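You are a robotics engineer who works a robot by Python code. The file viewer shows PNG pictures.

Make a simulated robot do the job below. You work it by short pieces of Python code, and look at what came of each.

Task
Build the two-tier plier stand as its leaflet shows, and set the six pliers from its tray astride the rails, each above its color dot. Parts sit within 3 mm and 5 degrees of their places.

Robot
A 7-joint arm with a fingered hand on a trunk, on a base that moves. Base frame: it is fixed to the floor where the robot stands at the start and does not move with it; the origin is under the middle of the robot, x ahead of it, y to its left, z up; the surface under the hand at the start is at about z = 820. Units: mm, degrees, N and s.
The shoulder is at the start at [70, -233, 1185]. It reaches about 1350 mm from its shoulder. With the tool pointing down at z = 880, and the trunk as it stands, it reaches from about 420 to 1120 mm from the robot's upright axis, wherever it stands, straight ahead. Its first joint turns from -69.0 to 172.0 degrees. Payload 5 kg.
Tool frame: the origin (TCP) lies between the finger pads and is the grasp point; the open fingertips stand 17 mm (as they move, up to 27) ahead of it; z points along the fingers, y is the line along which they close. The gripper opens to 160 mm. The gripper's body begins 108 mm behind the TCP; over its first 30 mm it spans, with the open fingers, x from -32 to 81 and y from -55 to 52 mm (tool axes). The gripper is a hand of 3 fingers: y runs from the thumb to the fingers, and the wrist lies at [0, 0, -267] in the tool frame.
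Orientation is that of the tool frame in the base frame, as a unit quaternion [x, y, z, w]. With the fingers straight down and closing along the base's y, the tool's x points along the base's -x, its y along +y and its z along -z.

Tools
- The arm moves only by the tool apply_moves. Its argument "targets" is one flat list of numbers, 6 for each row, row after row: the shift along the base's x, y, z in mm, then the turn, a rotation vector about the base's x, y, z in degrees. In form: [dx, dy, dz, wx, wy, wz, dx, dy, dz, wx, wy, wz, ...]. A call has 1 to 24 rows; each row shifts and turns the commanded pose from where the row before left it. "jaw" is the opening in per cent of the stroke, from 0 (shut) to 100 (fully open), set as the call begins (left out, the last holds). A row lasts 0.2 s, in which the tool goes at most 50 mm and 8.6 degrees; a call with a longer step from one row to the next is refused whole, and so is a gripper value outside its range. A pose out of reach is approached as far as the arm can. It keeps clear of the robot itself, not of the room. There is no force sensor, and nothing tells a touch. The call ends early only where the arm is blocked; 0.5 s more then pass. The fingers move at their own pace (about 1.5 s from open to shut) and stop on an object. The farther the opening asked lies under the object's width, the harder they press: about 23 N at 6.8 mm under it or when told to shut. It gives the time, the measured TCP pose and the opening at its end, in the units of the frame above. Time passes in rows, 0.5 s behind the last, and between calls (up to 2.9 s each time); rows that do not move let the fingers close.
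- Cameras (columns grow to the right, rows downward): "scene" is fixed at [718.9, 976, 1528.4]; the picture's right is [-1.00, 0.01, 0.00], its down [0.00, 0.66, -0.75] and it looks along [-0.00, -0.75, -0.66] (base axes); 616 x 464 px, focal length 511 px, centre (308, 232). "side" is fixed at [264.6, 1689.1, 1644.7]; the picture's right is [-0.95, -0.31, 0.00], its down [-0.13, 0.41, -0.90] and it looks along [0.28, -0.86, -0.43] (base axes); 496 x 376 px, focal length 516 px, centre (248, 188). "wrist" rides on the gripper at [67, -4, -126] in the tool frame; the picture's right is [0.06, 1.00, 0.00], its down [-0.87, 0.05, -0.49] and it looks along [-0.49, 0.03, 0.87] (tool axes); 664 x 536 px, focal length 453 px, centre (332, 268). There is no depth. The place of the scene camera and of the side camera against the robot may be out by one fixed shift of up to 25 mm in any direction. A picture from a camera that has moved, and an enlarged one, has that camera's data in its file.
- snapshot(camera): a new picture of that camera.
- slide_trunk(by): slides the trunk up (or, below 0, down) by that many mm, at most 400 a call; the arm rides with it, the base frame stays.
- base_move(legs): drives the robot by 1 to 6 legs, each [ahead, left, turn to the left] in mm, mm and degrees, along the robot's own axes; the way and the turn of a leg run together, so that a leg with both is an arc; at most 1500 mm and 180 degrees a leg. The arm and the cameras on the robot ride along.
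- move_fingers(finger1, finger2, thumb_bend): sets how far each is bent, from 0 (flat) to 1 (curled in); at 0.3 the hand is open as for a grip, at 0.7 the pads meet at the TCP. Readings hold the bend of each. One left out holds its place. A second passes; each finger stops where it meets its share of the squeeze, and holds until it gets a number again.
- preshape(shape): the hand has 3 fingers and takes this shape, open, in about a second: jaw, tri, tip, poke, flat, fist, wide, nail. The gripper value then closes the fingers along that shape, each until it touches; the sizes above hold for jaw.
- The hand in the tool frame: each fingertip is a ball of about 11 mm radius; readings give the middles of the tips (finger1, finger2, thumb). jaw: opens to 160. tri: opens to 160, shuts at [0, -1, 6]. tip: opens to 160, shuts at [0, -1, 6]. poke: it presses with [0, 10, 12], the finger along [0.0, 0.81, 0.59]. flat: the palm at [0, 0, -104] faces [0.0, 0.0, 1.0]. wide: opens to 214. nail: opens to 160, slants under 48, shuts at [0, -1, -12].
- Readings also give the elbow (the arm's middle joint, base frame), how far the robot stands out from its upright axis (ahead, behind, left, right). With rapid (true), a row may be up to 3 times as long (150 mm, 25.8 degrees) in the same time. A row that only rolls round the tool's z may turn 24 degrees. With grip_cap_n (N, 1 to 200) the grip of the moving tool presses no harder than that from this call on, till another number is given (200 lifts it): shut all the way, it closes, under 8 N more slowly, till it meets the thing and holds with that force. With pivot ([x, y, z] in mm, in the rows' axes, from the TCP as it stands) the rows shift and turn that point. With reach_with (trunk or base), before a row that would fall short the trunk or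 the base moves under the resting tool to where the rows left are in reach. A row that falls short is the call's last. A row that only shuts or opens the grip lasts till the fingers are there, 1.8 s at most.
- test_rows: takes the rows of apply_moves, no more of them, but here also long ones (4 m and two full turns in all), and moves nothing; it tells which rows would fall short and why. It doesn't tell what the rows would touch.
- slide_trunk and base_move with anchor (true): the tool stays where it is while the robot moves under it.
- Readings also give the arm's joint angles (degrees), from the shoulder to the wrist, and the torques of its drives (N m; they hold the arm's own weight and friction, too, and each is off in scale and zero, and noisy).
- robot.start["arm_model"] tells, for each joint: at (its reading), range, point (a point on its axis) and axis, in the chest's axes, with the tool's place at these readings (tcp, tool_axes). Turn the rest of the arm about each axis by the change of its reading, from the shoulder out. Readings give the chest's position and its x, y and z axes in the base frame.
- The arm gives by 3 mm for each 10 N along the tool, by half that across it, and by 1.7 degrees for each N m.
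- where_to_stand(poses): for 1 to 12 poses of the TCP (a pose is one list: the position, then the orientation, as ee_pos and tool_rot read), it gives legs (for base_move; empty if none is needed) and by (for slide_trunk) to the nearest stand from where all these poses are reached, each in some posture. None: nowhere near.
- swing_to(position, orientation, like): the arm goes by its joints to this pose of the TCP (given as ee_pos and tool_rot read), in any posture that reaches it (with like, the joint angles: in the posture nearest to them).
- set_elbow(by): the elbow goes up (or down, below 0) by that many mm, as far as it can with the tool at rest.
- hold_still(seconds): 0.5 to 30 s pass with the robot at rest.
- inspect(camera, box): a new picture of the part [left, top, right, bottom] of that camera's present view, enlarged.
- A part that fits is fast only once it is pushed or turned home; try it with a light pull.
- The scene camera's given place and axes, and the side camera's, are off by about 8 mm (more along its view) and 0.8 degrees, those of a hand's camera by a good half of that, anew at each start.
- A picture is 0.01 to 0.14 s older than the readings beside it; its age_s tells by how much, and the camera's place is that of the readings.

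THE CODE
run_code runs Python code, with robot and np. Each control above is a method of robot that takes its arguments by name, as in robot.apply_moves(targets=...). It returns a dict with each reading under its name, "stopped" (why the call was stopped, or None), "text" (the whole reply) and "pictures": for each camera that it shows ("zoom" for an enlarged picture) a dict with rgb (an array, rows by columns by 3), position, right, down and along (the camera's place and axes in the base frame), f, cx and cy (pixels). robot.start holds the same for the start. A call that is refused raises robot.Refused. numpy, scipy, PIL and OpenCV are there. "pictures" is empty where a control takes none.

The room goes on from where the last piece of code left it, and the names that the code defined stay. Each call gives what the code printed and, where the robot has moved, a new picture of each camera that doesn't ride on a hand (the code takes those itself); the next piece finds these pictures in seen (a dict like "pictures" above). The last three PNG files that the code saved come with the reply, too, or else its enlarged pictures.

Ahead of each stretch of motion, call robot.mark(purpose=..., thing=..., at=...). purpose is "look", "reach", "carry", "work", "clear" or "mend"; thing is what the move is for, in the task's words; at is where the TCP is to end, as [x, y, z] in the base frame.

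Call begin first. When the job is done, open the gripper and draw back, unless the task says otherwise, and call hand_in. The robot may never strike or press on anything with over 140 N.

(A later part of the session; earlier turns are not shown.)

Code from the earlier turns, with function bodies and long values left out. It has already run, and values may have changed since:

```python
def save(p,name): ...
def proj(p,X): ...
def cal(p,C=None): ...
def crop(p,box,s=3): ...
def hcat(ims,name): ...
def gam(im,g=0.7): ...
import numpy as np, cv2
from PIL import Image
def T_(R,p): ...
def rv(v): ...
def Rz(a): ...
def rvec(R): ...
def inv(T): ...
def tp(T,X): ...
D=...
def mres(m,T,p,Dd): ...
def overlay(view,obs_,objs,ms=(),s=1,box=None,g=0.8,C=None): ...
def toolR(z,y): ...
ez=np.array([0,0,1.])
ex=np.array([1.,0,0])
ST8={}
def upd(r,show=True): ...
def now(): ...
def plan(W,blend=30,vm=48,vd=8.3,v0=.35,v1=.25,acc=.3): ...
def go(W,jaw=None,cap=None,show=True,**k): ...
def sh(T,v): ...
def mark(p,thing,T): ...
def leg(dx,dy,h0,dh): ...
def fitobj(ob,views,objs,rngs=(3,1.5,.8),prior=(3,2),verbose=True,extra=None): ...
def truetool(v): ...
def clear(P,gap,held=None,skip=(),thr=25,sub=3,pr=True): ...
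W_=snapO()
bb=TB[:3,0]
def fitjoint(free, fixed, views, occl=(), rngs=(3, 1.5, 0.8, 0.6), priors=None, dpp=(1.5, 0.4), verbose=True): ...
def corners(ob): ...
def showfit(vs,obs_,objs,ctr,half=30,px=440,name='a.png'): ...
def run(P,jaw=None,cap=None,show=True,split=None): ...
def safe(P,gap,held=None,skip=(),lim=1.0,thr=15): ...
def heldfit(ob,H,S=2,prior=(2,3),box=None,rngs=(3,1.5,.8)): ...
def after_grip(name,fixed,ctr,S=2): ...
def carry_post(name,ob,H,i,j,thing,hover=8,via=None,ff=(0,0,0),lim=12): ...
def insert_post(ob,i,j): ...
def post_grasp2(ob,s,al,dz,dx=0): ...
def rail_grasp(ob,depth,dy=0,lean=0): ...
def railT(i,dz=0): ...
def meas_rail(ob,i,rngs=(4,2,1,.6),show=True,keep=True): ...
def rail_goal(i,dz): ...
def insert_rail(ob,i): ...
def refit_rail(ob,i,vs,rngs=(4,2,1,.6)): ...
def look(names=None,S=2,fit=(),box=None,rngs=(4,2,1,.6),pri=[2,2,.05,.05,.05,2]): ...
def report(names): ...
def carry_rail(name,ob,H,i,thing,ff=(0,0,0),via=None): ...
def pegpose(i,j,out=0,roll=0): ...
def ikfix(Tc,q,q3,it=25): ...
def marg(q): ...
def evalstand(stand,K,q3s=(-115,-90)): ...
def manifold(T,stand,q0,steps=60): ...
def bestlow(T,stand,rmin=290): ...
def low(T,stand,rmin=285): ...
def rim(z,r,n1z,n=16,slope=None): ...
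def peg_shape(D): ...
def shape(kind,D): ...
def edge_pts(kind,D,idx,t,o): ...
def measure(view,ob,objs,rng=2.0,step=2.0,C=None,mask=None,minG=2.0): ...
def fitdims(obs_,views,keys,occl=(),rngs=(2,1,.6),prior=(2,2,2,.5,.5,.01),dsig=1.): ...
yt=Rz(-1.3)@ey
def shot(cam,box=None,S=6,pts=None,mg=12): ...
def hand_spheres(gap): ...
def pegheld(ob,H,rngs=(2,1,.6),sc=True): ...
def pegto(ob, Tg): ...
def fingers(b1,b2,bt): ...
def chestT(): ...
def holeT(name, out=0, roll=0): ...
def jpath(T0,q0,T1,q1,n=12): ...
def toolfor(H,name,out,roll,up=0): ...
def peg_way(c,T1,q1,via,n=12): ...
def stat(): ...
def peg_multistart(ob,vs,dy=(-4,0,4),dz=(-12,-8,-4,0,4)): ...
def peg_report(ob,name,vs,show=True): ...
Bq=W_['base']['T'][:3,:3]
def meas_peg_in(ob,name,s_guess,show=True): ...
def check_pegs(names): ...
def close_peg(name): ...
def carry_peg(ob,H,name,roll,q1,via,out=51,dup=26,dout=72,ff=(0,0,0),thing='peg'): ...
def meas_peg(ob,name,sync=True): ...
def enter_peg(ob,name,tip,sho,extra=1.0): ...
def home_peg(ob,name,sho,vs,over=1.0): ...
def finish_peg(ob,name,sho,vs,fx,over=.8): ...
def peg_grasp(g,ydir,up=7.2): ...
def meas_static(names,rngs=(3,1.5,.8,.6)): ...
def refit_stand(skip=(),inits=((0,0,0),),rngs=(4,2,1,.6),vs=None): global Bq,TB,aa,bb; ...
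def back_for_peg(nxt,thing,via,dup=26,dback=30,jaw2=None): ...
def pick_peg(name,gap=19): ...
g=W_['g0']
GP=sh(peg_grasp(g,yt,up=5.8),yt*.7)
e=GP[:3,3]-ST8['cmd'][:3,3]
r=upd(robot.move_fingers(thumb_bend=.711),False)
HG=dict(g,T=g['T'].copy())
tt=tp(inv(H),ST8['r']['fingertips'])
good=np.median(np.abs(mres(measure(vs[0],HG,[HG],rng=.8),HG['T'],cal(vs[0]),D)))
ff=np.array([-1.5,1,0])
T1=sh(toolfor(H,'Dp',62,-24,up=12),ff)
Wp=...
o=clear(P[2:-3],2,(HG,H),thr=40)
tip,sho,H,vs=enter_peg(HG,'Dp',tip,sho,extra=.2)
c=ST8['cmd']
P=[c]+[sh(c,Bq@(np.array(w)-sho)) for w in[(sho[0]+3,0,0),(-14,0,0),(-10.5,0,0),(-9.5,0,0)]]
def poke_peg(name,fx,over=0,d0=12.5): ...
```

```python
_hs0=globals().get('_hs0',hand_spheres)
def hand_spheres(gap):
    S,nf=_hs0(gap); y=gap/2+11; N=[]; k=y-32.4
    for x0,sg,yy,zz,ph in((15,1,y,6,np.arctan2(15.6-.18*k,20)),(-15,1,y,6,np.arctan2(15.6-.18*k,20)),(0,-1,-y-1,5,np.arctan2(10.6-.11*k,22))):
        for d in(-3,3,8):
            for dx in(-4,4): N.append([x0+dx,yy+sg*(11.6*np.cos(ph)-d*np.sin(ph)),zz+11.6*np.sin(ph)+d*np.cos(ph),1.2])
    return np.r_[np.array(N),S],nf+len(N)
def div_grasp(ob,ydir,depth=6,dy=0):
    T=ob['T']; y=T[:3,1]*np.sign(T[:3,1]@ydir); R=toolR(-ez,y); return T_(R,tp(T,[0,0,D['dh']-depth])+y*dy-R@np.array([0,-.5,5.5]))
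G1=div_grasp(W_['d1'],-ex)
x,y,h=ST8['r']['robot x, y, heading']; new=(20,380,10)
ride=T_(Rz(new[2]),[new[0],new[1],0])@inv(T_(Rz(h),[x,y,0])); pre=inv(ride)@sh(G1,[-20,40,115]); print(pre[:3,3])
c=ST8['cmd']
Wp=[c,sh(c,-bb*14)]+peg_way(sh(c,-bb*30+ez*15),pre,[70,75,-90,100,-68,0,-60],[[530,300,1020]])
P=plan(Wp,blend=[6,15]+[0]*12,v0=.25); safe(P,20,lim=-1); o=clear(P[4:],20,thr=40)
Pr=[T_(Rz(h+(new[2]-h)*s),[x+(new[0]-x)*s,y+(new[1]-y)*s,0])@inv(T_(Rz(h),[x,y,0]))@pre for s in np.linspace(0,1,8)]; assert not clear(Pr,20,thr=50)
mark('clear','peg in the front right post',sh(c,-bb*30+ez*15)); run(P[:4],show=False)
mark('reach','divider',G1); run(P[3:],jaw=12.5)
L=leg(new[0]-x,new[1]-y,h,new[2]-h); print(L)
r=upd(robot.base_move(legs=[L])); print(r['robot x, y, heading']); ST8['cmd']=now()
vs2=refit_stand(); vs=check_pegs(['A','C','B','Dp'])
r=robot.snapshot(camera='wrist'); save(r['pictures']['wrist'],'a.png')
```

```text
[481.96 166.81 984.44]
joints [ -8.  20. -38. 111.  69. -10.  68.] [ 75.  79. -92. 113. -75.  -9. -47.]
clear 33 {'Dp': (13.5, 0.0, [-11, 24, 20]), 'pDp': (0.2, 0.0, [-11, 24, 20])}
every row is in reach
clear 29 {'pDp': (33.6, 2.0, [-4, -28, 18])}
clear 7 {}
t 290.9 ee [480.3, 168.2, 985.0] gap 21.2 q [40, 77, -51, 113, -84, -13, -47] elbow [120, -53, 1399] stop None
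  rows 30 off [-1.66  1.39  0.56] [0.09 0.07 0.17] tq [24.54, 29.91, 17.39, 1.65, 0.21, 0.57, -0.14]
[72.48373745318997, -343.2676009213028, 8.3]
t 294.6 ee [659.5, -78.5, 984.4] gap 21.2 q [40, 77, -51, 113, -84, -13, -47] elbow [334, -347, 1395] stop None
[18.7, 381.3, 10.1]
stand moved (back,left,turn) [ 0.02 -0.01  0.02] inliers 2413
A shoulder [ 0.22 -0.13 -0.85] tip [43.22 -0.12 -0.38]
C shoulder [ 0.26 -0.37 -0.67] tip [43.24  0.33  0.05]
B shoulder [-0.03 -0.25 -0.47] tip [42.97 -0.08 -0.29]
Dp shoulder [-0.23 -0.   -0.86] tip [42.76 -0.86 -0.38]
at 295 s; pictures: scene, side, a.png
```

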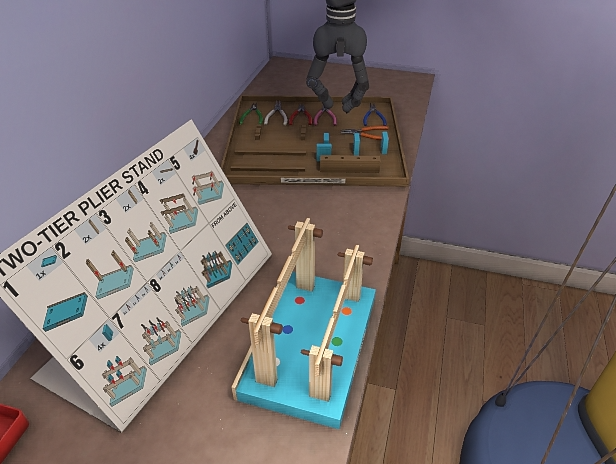

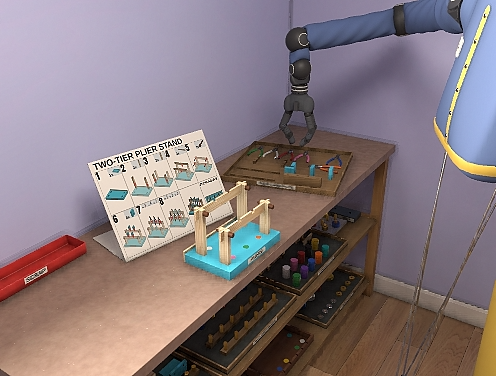

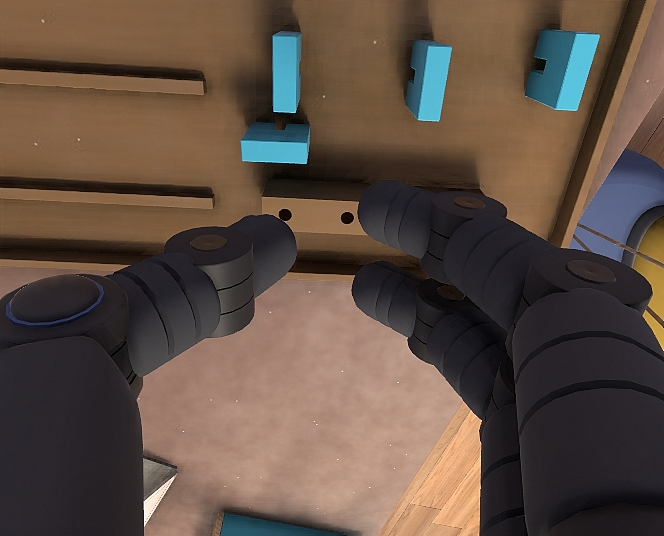

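```python
import inspect as _I
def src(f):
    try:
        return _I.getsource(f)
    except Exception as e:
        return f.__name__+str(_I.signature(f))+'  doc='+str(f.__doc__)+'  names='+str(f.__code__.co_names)
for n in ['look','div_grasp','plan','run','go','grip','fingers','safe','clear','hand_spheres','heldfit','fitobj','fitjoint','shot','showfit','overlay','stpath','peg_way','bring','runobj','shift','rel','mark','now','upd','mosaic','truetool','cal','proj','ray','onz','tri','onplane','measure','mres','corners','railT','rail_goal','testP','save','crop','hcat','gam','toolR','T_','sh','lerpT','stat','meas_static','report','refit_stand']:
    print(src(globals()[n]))
print(D)
print({k:(v.keys()) for k,v in W_.items()})
```

```text
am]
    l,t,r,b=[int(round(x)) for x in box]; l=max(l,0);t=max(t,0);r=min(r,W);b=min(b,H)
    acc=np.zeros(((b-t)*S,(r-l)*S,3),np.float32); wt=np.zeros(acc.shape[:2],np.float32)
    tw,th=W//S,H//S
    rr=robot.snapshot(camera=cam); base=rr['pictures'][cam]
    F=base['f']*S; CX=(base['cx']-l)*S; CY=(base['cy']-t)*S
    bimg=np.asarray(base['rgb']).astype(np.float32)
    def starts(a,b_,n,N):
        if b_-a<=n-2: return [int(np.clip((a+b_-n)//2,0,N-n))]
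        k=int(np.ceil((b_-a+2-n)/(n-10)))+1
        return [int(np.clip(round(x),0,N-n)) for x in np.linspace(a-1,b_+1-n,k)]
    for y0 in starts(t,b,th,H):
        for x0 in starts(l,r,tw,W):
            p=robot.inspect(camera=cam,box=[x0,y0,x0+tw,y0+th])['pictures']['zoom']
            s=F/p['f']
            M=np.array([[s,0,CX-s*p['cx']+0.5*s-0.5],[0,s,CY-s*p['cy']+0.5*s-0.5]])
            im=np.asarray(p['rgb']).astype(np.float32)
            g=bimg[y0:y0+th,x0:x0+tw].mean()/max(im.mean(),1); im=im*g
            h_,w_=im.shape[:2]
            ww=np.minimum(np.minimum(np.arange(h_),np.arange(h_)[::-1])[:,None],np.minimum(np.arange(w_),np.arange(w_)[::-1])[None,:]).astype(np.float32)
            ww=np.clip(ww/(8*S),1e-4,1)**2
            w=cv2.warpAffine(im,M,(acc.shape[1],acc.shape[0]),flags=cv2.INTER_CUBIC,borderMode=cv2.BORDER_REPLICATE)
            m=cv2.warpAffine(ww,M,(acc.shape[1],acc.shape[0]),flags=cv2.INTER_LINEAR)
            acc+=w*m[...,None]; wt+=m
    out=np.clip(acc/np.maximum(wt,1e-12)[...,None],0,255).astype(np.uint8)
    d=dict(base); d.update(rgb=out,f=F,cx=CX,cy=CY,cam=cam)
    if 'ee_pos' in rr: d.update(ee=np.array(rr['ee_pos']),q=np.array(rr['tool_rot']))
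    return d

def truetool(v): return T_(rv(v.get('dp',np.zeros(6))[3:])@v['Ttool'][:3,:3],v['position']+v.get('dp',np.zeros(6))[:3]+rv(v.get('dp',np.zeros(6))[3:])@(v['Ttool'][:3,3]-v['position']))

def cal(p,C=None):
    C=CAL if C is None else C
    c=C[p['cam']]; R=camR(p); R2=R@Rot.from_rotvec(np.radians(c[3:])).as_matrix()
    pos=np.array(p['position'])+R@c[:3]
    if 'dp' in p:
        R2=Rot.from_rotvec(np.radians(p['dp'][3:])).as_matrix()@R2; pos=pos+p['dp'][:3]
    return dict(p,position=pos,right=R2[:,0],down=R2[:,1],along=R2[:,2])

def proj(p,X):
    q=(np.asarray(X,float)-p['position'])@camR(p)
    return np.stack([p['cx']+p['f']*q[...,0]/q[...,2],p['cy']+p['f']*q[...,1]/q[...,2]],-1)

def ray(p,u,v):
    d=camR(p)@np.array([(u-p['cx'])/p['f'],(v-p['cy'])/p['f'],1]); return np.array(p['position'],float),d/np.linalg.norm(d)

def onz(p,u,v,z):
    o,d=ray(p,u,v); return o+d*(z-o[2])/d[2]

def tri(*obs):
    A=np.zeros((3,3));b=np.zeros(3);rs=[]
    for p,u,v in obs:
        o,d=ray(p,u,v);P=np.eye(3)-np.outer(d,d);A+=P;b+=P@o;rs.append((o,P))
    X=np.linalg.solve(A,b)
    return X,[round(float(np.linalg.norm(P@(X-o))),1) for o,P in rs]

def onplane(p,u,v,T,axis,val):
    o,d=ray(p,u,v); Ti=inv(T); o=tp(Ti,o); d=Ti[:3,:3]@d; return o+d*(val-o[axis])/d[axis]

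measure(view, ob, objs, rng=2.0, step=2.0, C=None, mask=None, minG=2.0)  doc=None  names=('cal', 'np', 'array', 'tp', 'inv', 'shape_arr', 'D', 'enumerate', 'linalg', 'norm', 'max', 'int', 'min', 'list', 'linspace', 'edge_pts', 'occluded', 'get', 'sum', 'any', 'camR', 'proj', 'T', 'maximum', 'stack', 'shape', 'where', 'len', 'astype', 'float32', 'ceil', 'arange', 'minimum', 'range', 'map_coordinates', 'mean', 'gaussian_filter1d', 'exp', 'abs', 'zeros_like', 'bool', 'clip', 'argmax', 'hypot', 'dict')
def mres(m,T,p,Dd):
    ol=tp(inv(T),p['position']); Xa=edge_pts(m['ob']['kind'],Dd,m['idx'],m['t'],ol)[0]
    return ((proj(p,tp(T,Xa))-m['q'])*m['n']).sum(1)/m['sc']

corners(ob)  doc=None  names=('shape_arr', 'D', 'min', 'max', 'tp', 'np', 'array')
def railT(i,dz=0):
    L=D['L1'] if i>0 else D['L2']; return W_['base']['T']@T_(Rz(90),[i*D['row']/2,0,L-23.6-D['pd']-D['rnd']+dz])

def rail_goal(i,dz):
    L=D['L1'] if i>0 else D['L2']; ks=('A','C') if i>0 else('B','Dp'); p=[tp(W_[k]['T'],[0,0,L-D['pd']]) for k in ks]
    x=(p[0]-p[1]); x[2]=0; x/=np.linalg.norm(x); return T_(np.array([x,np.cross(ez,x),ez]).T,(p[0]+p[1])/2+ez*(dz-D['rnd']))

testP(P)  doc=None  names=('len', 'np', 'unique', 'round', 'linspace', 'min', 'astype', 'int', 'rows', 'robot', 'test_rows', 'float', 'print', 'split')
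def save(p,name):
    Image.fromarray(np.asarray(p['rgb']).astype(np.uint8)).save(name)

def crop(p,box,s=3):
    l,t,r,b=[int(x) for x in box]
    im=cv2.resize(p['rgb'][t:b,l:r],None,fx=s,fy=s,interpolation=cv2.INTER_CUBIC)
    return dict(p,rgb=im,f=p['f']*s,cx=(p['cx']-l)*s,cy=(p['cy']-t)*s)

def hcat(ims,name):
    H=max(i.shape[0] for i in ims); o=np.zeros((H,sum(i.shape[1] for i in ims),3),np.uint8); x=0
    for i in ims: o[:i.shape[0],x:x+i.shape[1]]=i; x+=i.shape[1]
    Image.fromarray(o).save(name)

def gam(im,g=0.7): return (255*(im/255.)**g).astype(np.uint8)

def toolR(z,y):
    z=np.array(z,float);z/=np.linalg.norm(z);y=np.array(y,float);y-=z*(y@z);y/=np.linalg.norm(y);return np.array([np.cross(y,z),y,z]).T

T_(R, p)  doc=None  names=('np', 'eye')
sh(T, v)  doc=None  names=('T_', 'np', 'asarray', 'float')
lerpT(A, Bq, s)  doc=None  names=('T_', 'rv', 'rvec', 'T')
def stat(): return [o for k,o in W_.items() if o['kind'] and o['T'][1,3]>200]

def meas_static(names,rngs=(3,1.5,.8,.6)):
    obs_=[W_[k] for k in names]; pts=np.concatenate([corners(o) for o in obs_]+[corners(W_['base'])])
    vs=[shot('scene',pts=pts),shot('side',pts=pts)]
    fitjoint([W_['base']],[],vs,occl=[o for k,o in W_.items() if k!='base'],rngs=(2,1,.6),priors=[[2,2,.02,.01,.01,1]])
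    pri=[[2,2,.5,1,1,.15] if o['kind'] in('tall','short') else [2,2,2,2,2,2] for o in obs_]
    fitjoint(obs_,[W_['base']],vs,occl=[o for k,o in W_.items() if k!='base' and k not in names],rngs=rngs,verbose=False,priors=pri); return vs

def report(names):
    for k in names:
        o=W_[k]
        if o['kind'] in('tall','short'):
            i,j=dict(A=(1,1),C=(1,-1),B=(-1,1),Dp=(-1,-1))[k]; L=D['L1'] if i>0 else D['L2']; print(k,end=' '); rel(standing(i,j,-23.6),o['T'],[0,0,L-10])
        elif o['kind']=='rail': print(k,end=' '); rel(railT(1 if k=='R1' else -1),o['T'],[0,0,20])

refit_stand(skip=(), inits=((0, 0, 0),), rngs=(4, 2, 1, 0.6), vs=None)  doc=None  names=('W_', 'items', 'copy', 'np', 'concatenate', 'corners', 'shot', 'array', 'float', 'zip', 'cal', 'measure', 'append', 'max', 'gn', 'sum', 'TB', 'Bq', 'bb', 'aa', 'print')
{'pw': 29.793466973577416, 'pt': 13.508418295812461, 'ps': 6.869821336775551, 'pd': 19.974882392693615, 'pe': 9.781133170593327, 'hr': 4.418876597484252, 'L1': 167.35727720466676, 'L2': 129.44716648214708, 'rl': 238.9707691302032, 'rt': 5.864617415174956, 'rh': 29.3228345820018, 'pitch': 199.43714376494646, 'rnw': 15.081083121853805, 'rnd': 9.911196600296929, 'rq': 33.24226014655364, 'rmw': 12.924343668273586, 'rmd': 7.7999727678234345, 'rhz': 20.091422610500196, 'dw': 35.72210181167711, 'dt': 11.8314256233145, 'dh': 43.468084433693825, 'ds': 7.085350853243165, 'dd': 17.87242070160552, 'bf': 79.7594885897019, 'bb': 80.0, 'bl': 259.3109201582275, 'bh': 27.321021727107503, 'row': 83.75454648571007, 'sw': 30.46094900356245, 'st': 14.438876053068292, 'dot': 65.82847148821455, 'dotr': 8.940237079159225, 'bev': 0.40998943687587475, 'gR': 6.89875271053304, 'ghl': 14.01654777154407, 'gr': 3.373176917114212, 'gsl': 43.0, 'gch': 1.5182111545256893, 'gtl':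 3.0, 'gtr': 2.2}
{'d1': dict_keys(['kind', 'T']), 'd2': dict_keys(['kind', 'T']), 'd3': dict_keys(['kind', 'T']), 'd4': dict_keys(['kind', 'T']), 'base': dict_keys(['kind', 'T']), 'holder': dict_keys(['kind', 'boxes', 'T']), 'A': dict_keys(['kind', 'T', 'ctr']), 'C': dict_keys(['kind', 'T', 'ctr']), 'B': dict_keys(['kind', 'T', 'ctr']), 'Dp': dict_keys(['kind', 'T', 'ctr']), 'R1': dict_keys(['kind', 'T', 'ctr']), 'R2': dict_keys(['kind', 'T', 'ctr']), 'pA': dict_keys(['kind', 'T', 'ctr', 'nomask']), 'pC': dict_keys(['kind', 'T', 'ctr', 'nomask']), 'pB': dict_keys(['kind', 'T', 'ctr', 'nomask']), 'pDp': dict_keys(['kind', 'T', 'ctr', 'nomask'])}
at 295 s; pictures: none, as the robot has not moved
```

```python
print(ST8['cmd'].round(2), ST8['r'].keys())
for k in ['d1','d2','d3','d4']: W_[k]['ctr']=[0,0,D['dh']/2]
v=look(names=['d1','d2','d3','d4'],S=2)
im=overlay(v,[W_[k] for k in ['d1','d2','d3','d4']],list(W_.values()))
Image.fromarray(im).save('a.png')
s=robot.snapshot(camera='scene')['pictures']['scene']; save(crop(s,[0,0,616,464],2),'b.png')
s=robot.snapshot(camera='side')['pictures']['side']; save(crop(s,[0,0,496,376],2),'c.png')
```

```text
[[ -0.02  -1.    -0.   659.5 ]
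 [ -1.     0.02   0.   -78.5 ]
 [ -0.     0.    -1.   984.4 ]
 [  0.     0.     0.     1.  ]] dict_keys(['stopped', 'text', 'time', 'ee_pos', 'tool_rot', 'finger_gap', 'shape', 'bend', 'fingertips', 'joint angles', 'joint torques', 'elbow', 'trunk travel left (down, up)', 'robot x, y, heading', 'stands out', 'chest position', 'chest axes', 'pictures'])
[[-0.07  0.12 -0.3   0.12 -0.06  0.05  0.21  0.28  0.09  0.06  0.04  0.02]]
[('wr', 'div', 47, 0.04), ('wr', 'div', 101, 0.06), ('wr', 'div', 97, 0.07), ('wr', 'div', 89, 0.08)]
true-cmd [ 0.6  -0.11  0.11] [ 0.07 -0.37  0.04]
at 295 s; pictures: a.png, b.png, c.png
```

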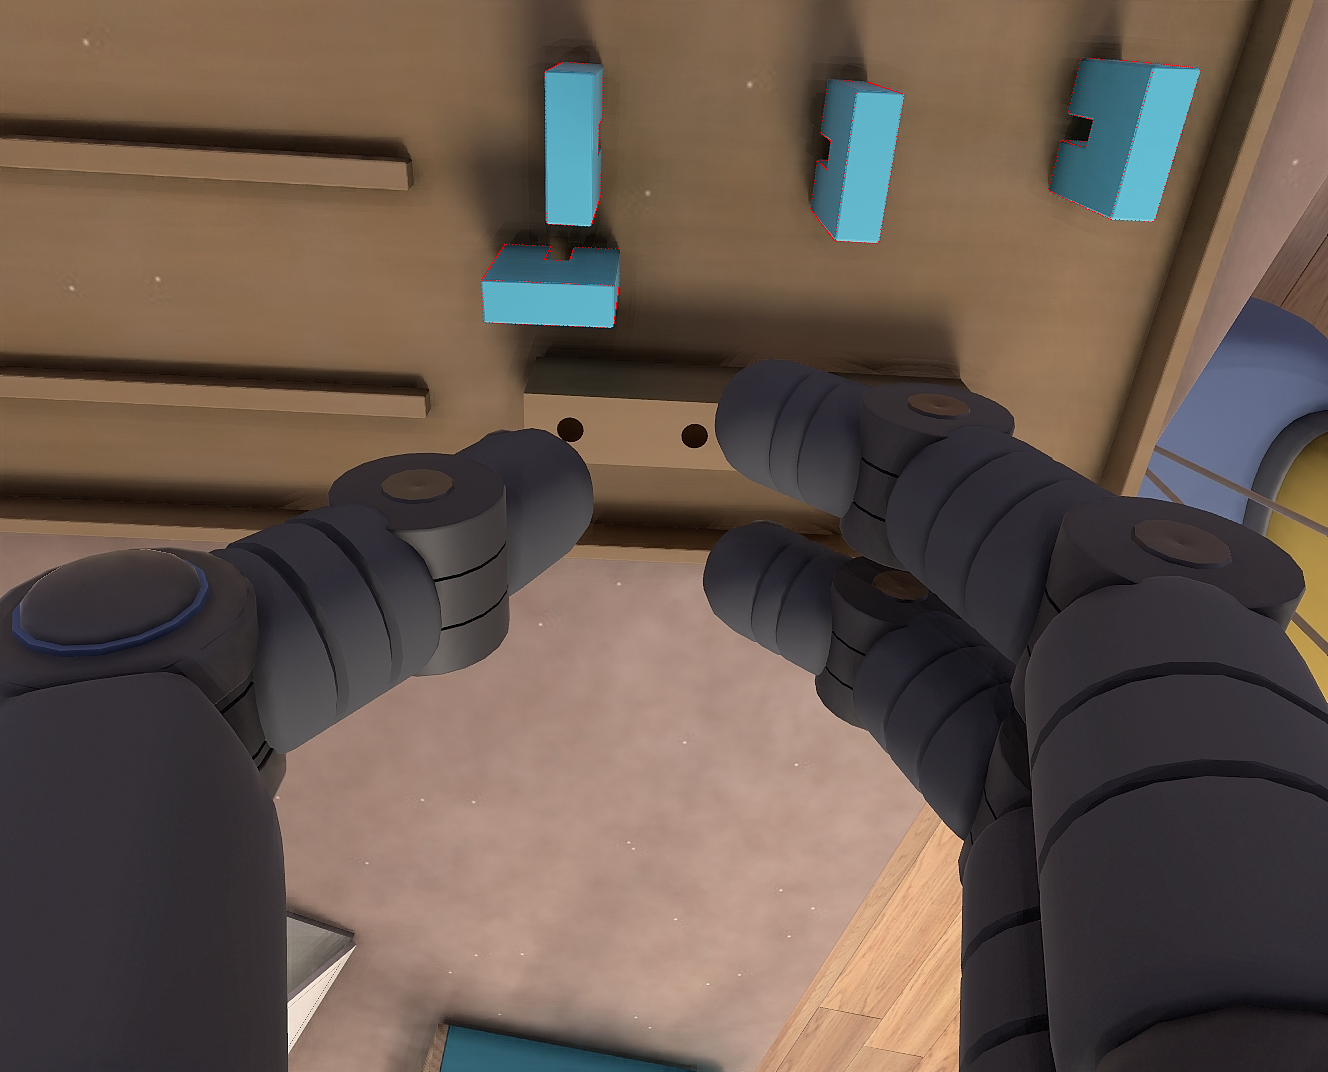

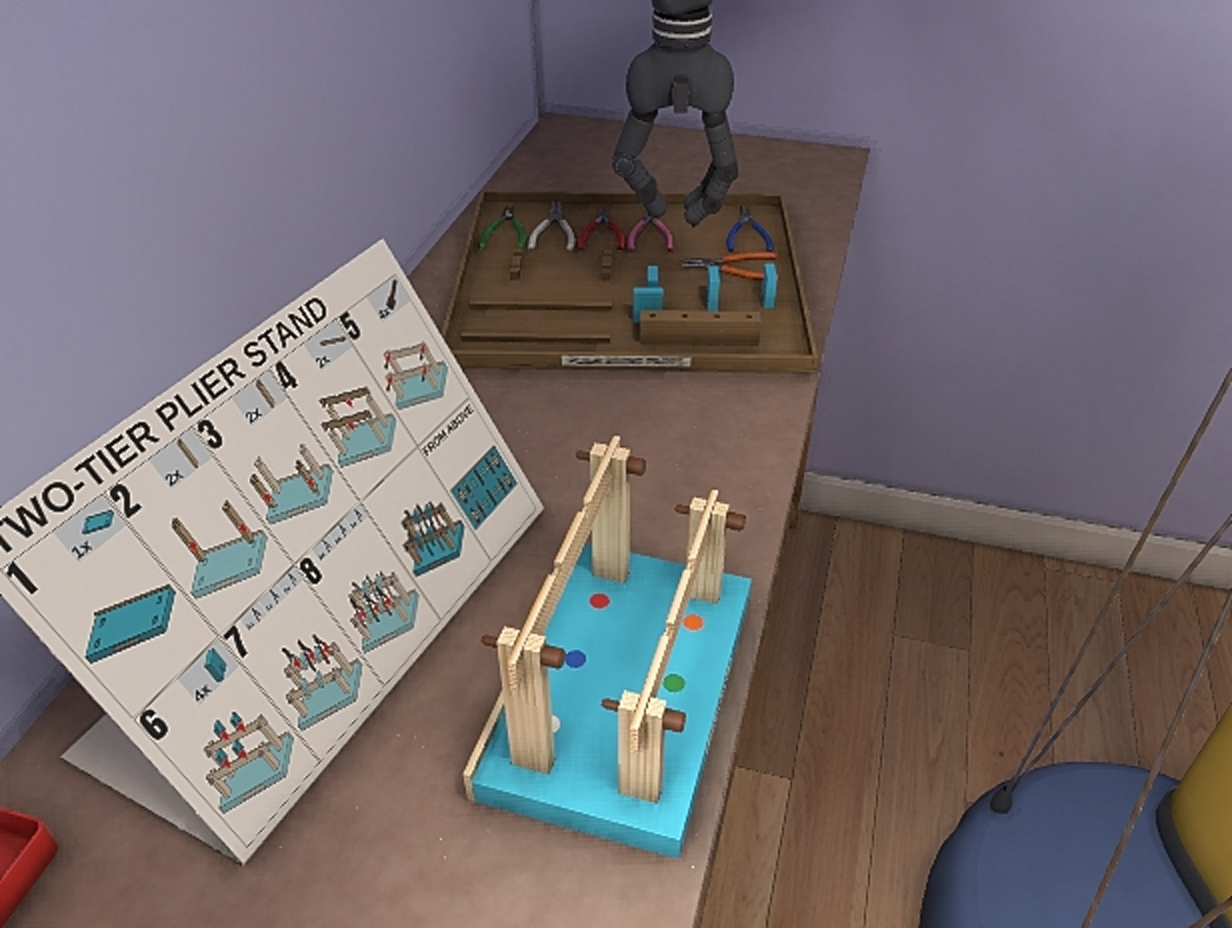

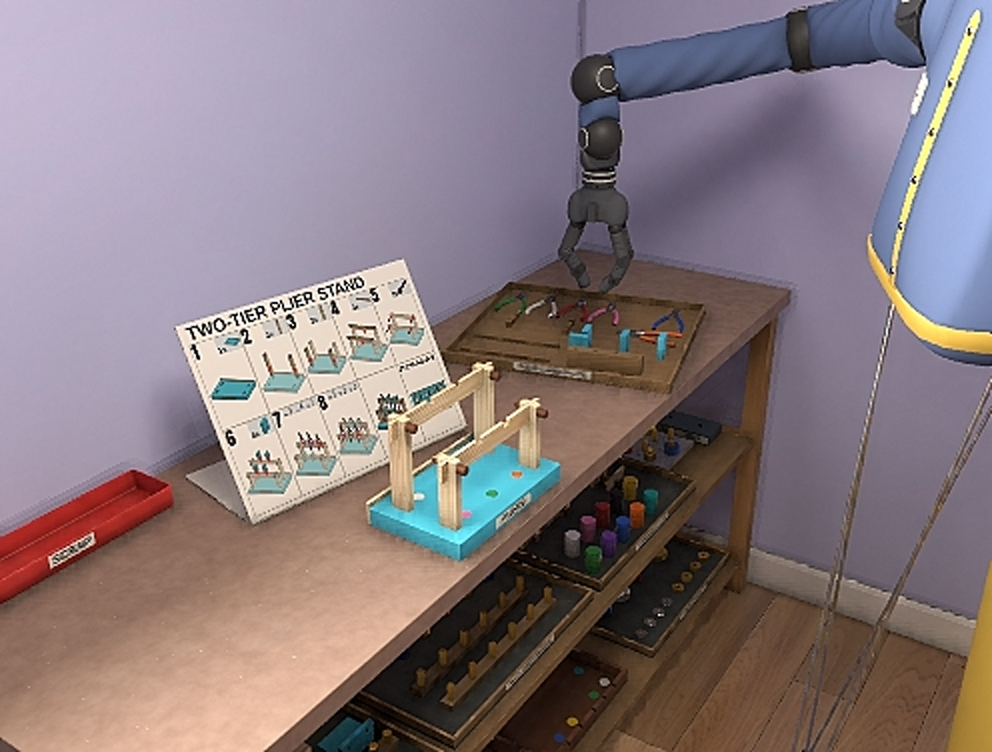

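```python
G1=div_grasp(W_['d1'],-ex)
mark('reach','divider',G1)
P=plan([ST8['cmd'],sh(G1,[0,0,45]),G1],blend=25)
safe(P,21,skip=('d1',),lim=1.0)
clear(P[-3:],21)
run(P)
v=look(names=['d1','d2','d3','d4'],S=2)
print('err to G1 (tool frame)',tp(inv(G1),ST8['cmd'][:3,3]),rvec(ST8['cmd'][:3,:3]@G1[:3,:3].T))
Image.fromarray(overlay(v,[W_[k] for k in ['d1','d2','d3','d4']],list(W_.values()))).save('a.png')
```

```text
clear 6 {'d2': (9.2, 6.0, [-15, 22, 6])}
every row is in reach
clear 2 {'d1': (5.1, 2.0, [0, -22, 5]), 'd2': (9.2, 2.0, [-15, 22, 6]), 'd3': (21.2, 2.0, [-15, 39, -14]), 'tray': (22.1, 2.0, [11, 25, 20])}
t 296.2 ee [678.5, -118.9, 876.9] gap 17.9 q [37, 75, -58, 102, -72, -16, -58] elbow [340, -338, 1371] stop None
  rows 6 off [-3.46  0.23  7.46] [-0.   -0.16 -0.02] tq [21.6, 23.85, 13.89, -2.0, 3.44, -0.7, -0.15]
[[-1.12  0.69 -3.05  0.24 -0.06  0.3   0.14  0.26  0.21  0.1   0.04  0.04]]
[('wr', 'div', 13, 0.45), ('wr', 'div', 24, 0.11), ('wr', 'div', 47, 0.33), ('wr', 'div', 23, 0.2)]
true-cmd [-5.18  1.15  6.05] [ 0.19 -0.32  0.29]
err to G1 (tool frame) [-1.03  5.2  -6.05] [ 0.19 -0.32  0.29]
at 296 s; pictures: scene, side, a.png
```

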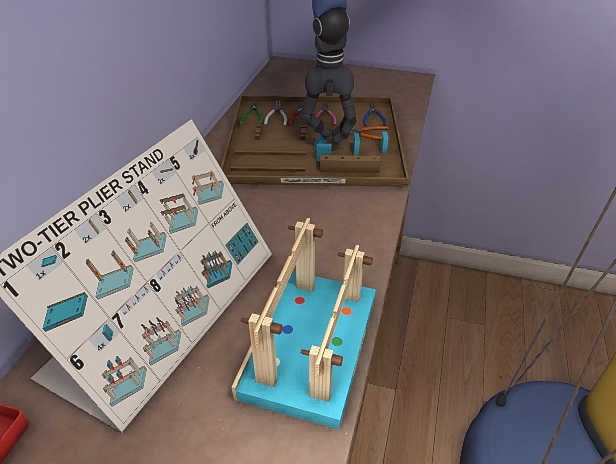

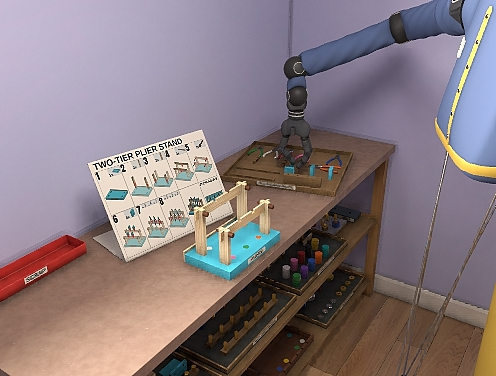

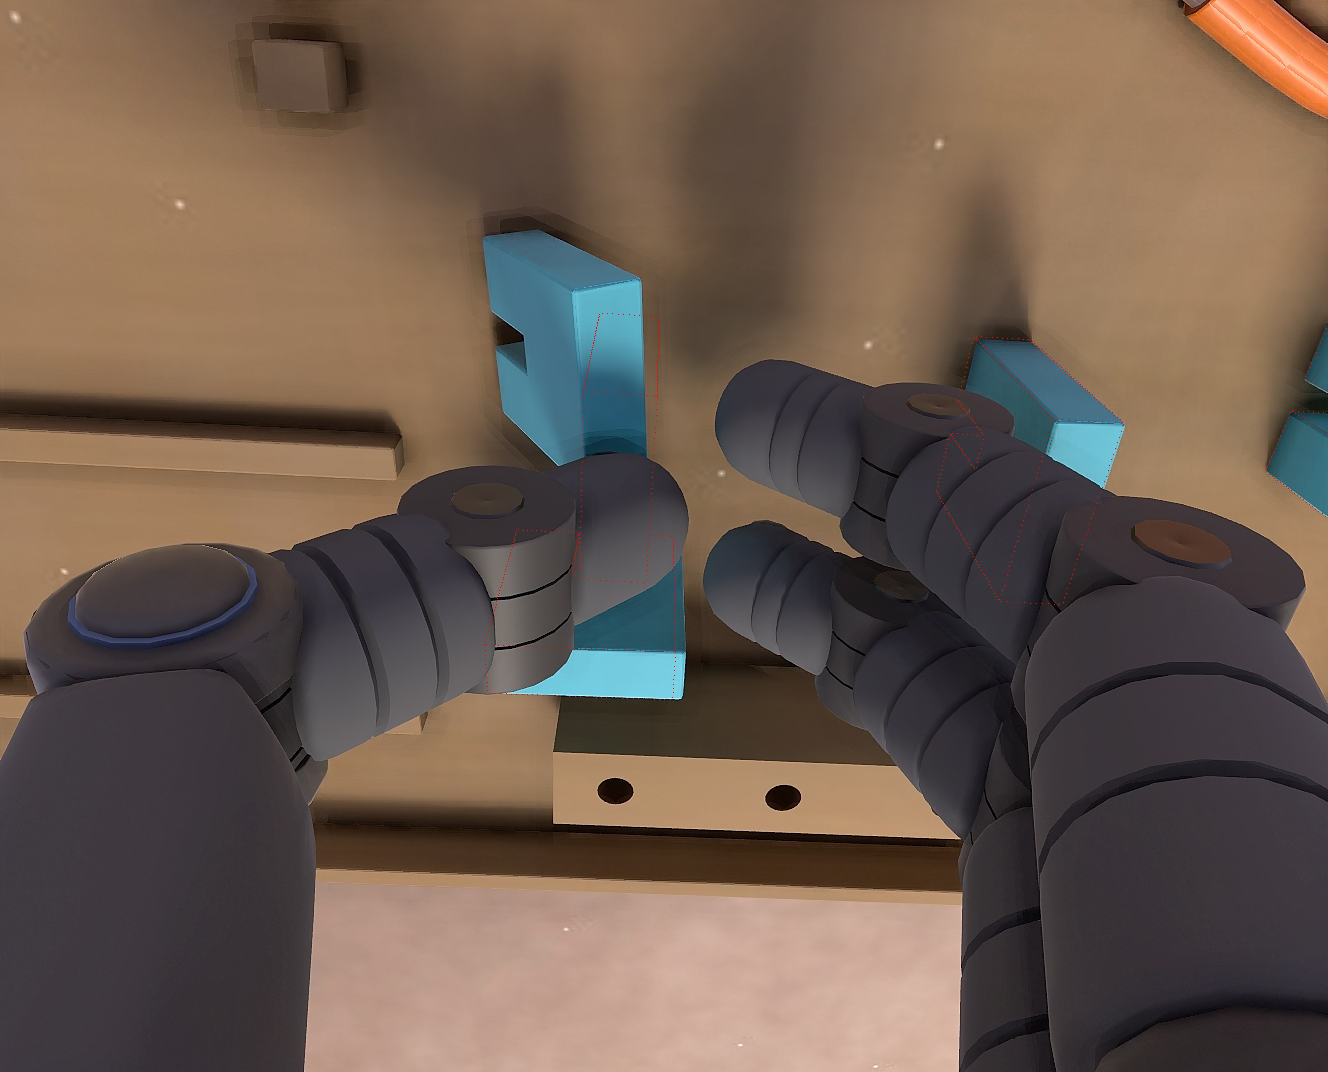

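```python
ST8['cmd']=G1.copy()
print(ST8['r']['fingertips'],ST8['r']['bend'],ST8['r']['joint torques'])
v=shot('wrist',S=2); print(v['dp'], v['tips'])
vs=[v,shot('scene',pts=np.concatenate([corners(W_[k]) for k in ['d1','d2','d3','d4']]),mg=20),shot('side',pts=np.concatenate([corners(W_[k]) for k in ['d1','d2','d3','d4']]),mg=20)]
v['dp']=np.zeros(6)
fitjoint([],[W_[k] for k in ['d2','d3','d4']],[v],occl=[W_['d1'],W_['holder']],rngs=(4,2,1,.6),dpp=(1.5,.4))
print(truetool(v))
Td1=W_['d1']['T'].copy()
# corners seen in the wrist picture: far end face
print(Td1.round(2))
hcat([gam(vs[1]['rgb']),gam(vs[2]['rgb'])],'b.png')
Image.fromarray(overlay(v,[W_[k] for k in ['d2','d3','d4']],list(W_.values()))).save('a.png')
```

```text
[[14.5, 20.0, 5.9], [-14.6, 21.3, 6.0], [0.6, -6.4, -3.0]] [0.65, 0.65, 0.76] [21.6, 23.85, 13.89, -2.0, 3.44, -0.7, -0.15]
[0. 0. 0. 0. 0. 0.] [[ 14.5  20.    5.9]
 [-14.6  21.3   6. ]
 [  0.6  -6.4  -3. ]]
[[ 0.26 -0.51 -0.74  0.02 -0.04 -0.03  0.13  0.25  0.16  0.09  0.03  0.03]]
[('wr', 'div', 30, 0.04), ('wr', 'div', 54, 0.1), ('wr', 'div', 24, 0.05)]
[[  -0.02   -1.      0.01  678.5 ]
 [  -1.      0.02   -0.   -119.64]
 [   0.     -0.01   -1.    877.55]
 [   0.      0.      0.      1.  ]]
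[[   0.02   -1.     -0.    682.46]
 [   1.      0.02    0.   -119.15]
 [  -0.     -0.      1.    826.48]
 [   0.      0.      0.      1.  ]]
at 296 s; pictures: b.png, a.png
```

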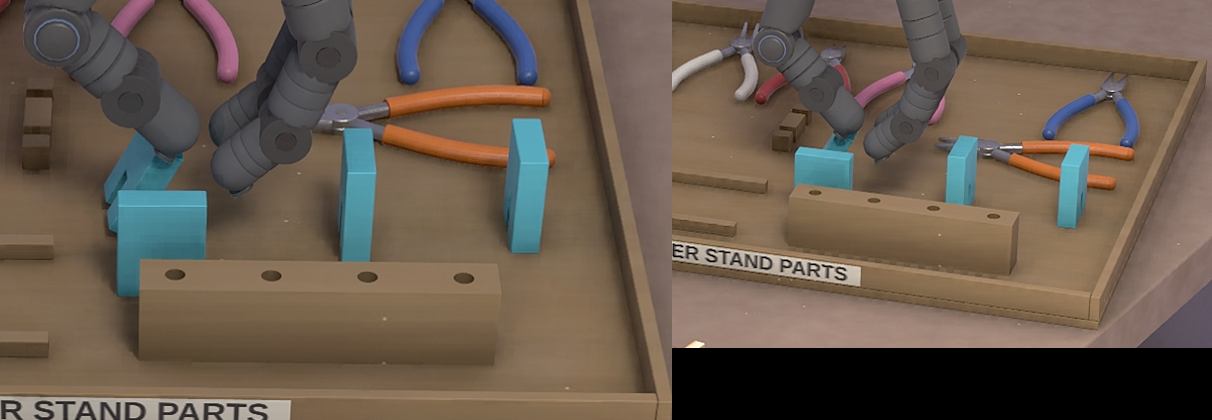

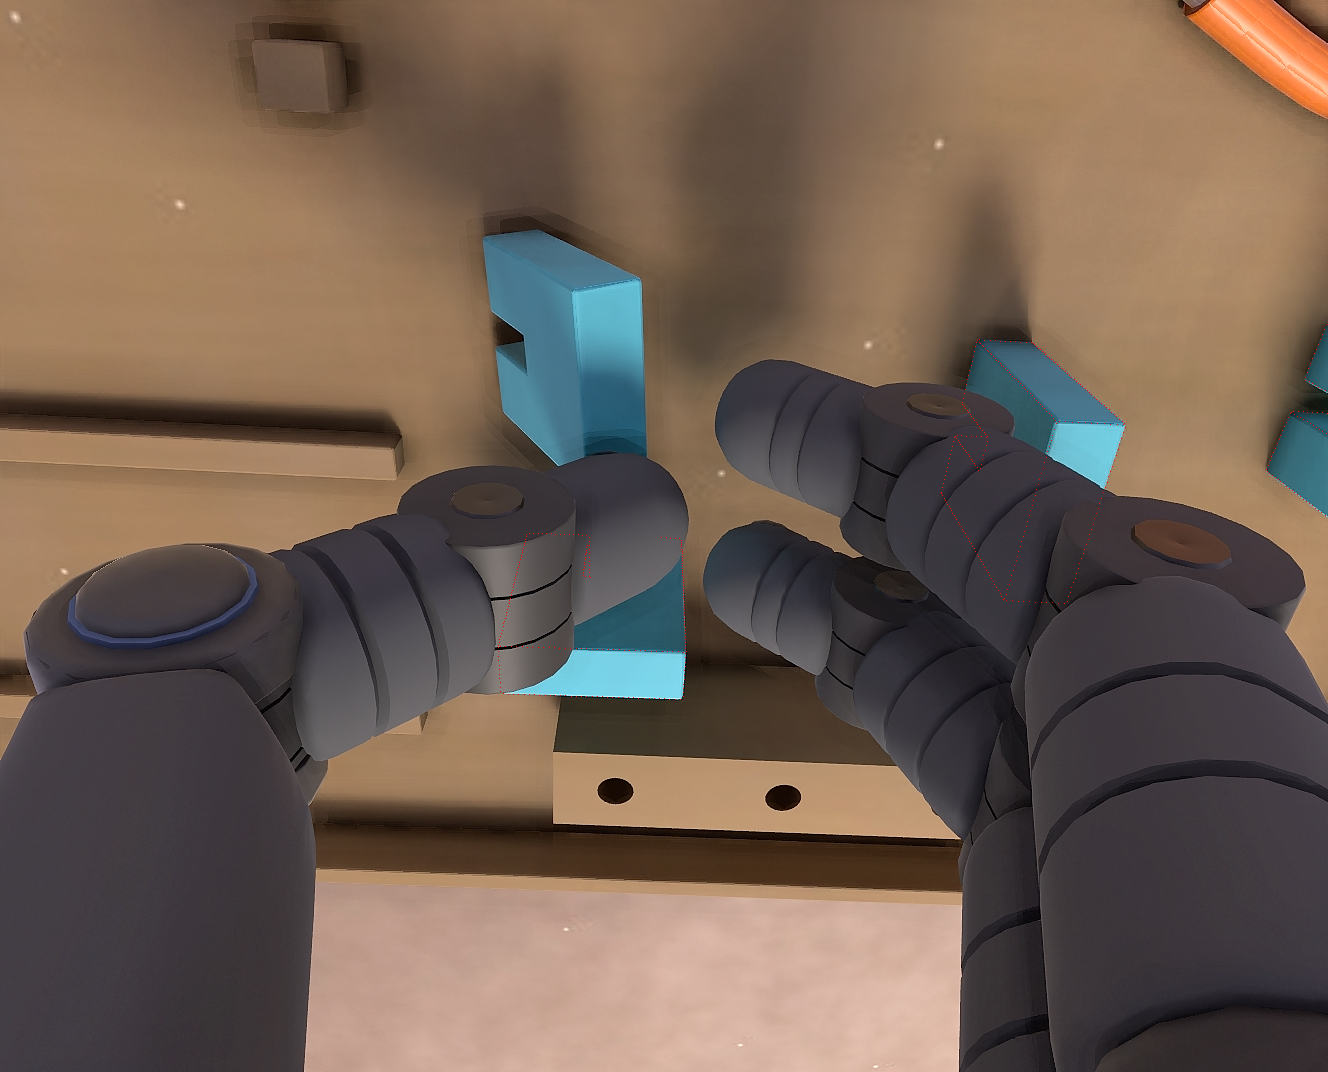

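```python
from scipy.optimize import least_squares
def pnp(T0,corr,c=(0,0,0)):
    c=tp(T0,c)
    def Tx(x): return T_(rv(x[3:])@T0[:3,:3],c+rv(x[3:])@(T0[:3,3]-c)+x[:3])
    ps={id(v):cal(v) for v,_,_ in corr}
    f=lambda x:np.concatenate([proj(ps[id(v)],tp(Tx(x),X))-np.array(u) for v,X,u in corr])
    r=least_squares(f,np.zeros(6)); print('pnp res',np.abs(r.fun).mean().round(2)); return Tx(r.x)
w,t,h=D['dw']/2,D['dt']/2,D['dh']
corr=[(v,[-w,t,h],(641,279)),(v,[-w,-t,h],(574,292)),(v,[-w,-t,0],(484,237)),(v,[-w,t,0],(540,230)),(v,[-3.5,-t,17.9],(524,334)),(v,[3.5,-t,17.9],(526,371)),(v,[3.5,-t,0],(496,347)),(v,[w,-t,0],(504,411))]
o=W_['d1']; o['T']=pnp(Td1,corr)
fitobj(o,vs,list(W_.values()),rngs=(2,1,.6),prior=(3,3))
print(o['T'].round(3)); print(corners(o).round(1))
Tt=truetool(v); print('tips',tp(Tt,v['tips']).round(1))
showfit(vs,[o],list(W_.values()),tp(o['T'],o['ctr']),half=45,px=440,name='a.png')
```

```text
pnp res 0.73
fit [-0.18 -0.95  3.18  0.25  0.13  0.09] sd [0.03 0.04 0.08 0.12 0.08 0.12] [('wrist', 103, 0.07), ('scene', 57, 0.11), ('side', 4, 0.07)]
[[  -0.06   -0.88   -0.47  705.65]
 [   1.     -0.05   -0.02 -136.11]
 [  -0.01   -0.47    0.88  828.76]
 [   0.      0.      0.      1.  ]]
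[[ 711.8 -153.6  831.7]
 [ 691.4 -154.4  870.1]
 [ 701.4 -154.3  826.1]
 [ 680.9 -155.   864.5]
 [ 709.9 -118.   831.4]
 [ 689.4 -118.7  869.7]
 [ 699.5 -118.6  825.8]
 [ 679.  -119.3  864.1]]
tips [[ 658.2 -133.7  871.6]
 [ 657.6 -104.6  871.4]
 [ 684.9 -120.4  880.6]]
at 296 s; pictures: a.png
```

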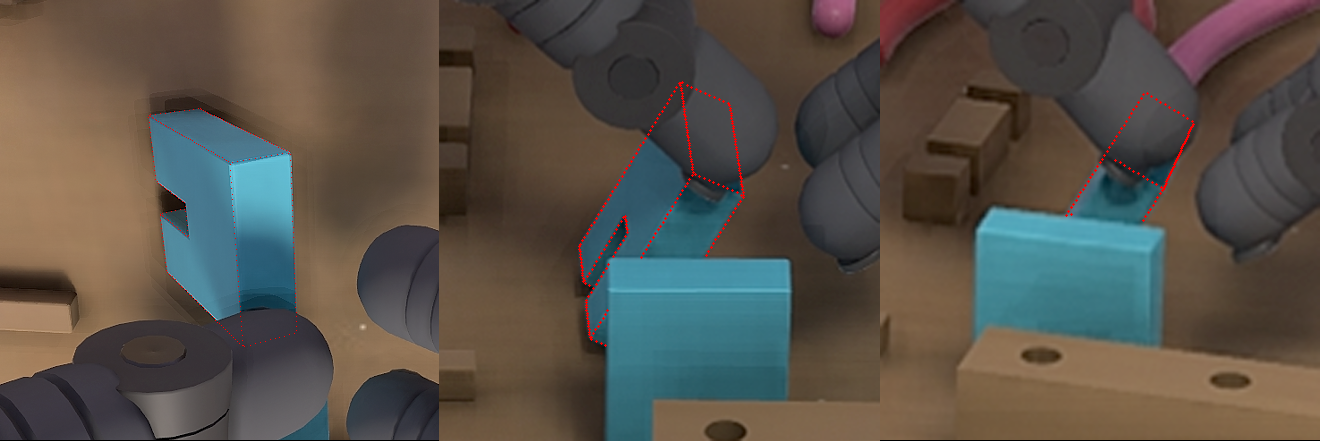

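```python
print([p[:3,3].round(1).tolist() for p in P])
c=ST8['cmd']; mark('mend','divider',sh(c,[-3,0,22]))
run([sh(c,[-0.3*i,0,2.2*i]) for i in range(6)])
print(ST8['r']['fingertips'],ST8['r']['bend'])
def viewd(names=('d1','d2','d3','d4'),ref=('d2','d3','d4')):
    pts=np.concatenate([corners(W_[k]) for k in names])
    v=shot('wrist',S=2); vs=[v,shot('scene',pts=pts,mg=20),shot('side',pts=pts,mg=20)]
    v['dp']=np.zeros(6)
    fitjoint([],[W_[k] for k in ref],[v],occl=[W_[k] for k in names if k not in ref]+[W_['holder']],rngs=(4,2,1,.6),dpp=(1.5,.4))
    return vs
vs=viewd(); v=vs[0]; print(truetool(v).round(2))
hcat([gam(vs[1]['rgb']),gam(vs[2]['rgb'])],'b.png')
Image.fromarray(overlay(v,[W_[k] for k in ['d1','d2','d3','d4']],list(W_.values()))).save('a.png')
```

```text
[[660.1, -78.6, 984.5], [663.3, -84.6, 974.2], [669.3, -95.7, 954.9], [677.9, -111.6, 926.5], [681.8, -118.9, 897.8], [682.0, -119.1, 878.3], [682.0, -119.1, 869.4]]
t 297.8 ee [679.2, -119.8, 880.4] gap 20.3 q [38, 75, -58, 102, -73, -16, -58] elbow [342, -340, 1374] stop None
  rows 5 off [-1.26 -0.67 -0.04] [ 0.16 -0.   -0.02] tq [24.85, 33.47, 17.08, 2.21, -0.04, 0.4, -0.19]
[[14.5, 20.0, 5.9], [-14.6, 21.3, 6.0], [-0.3, -23.3, 5.0]] [0.65, 0.65, 0.65]
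[[-1.04  1.03  1.76  0.09  0.04  0.05  0.12  0.22  0.13  0.07  0.03  0.02]]
[('wr', 'div', 80, 0.06), ('wr', 'div', 54, 0.08), ('wr', 'div', 26, 0.07)]
[[  -0.02   -1.      0.    680.3 ]
 [  -1.      0.02    0.   -118.26]
 [  -0.     -0.     -1.    881.34]
 [   0.      0.      0.      1.  ]]
at 298 s; pictures: scene, side, b.png, a.png
```

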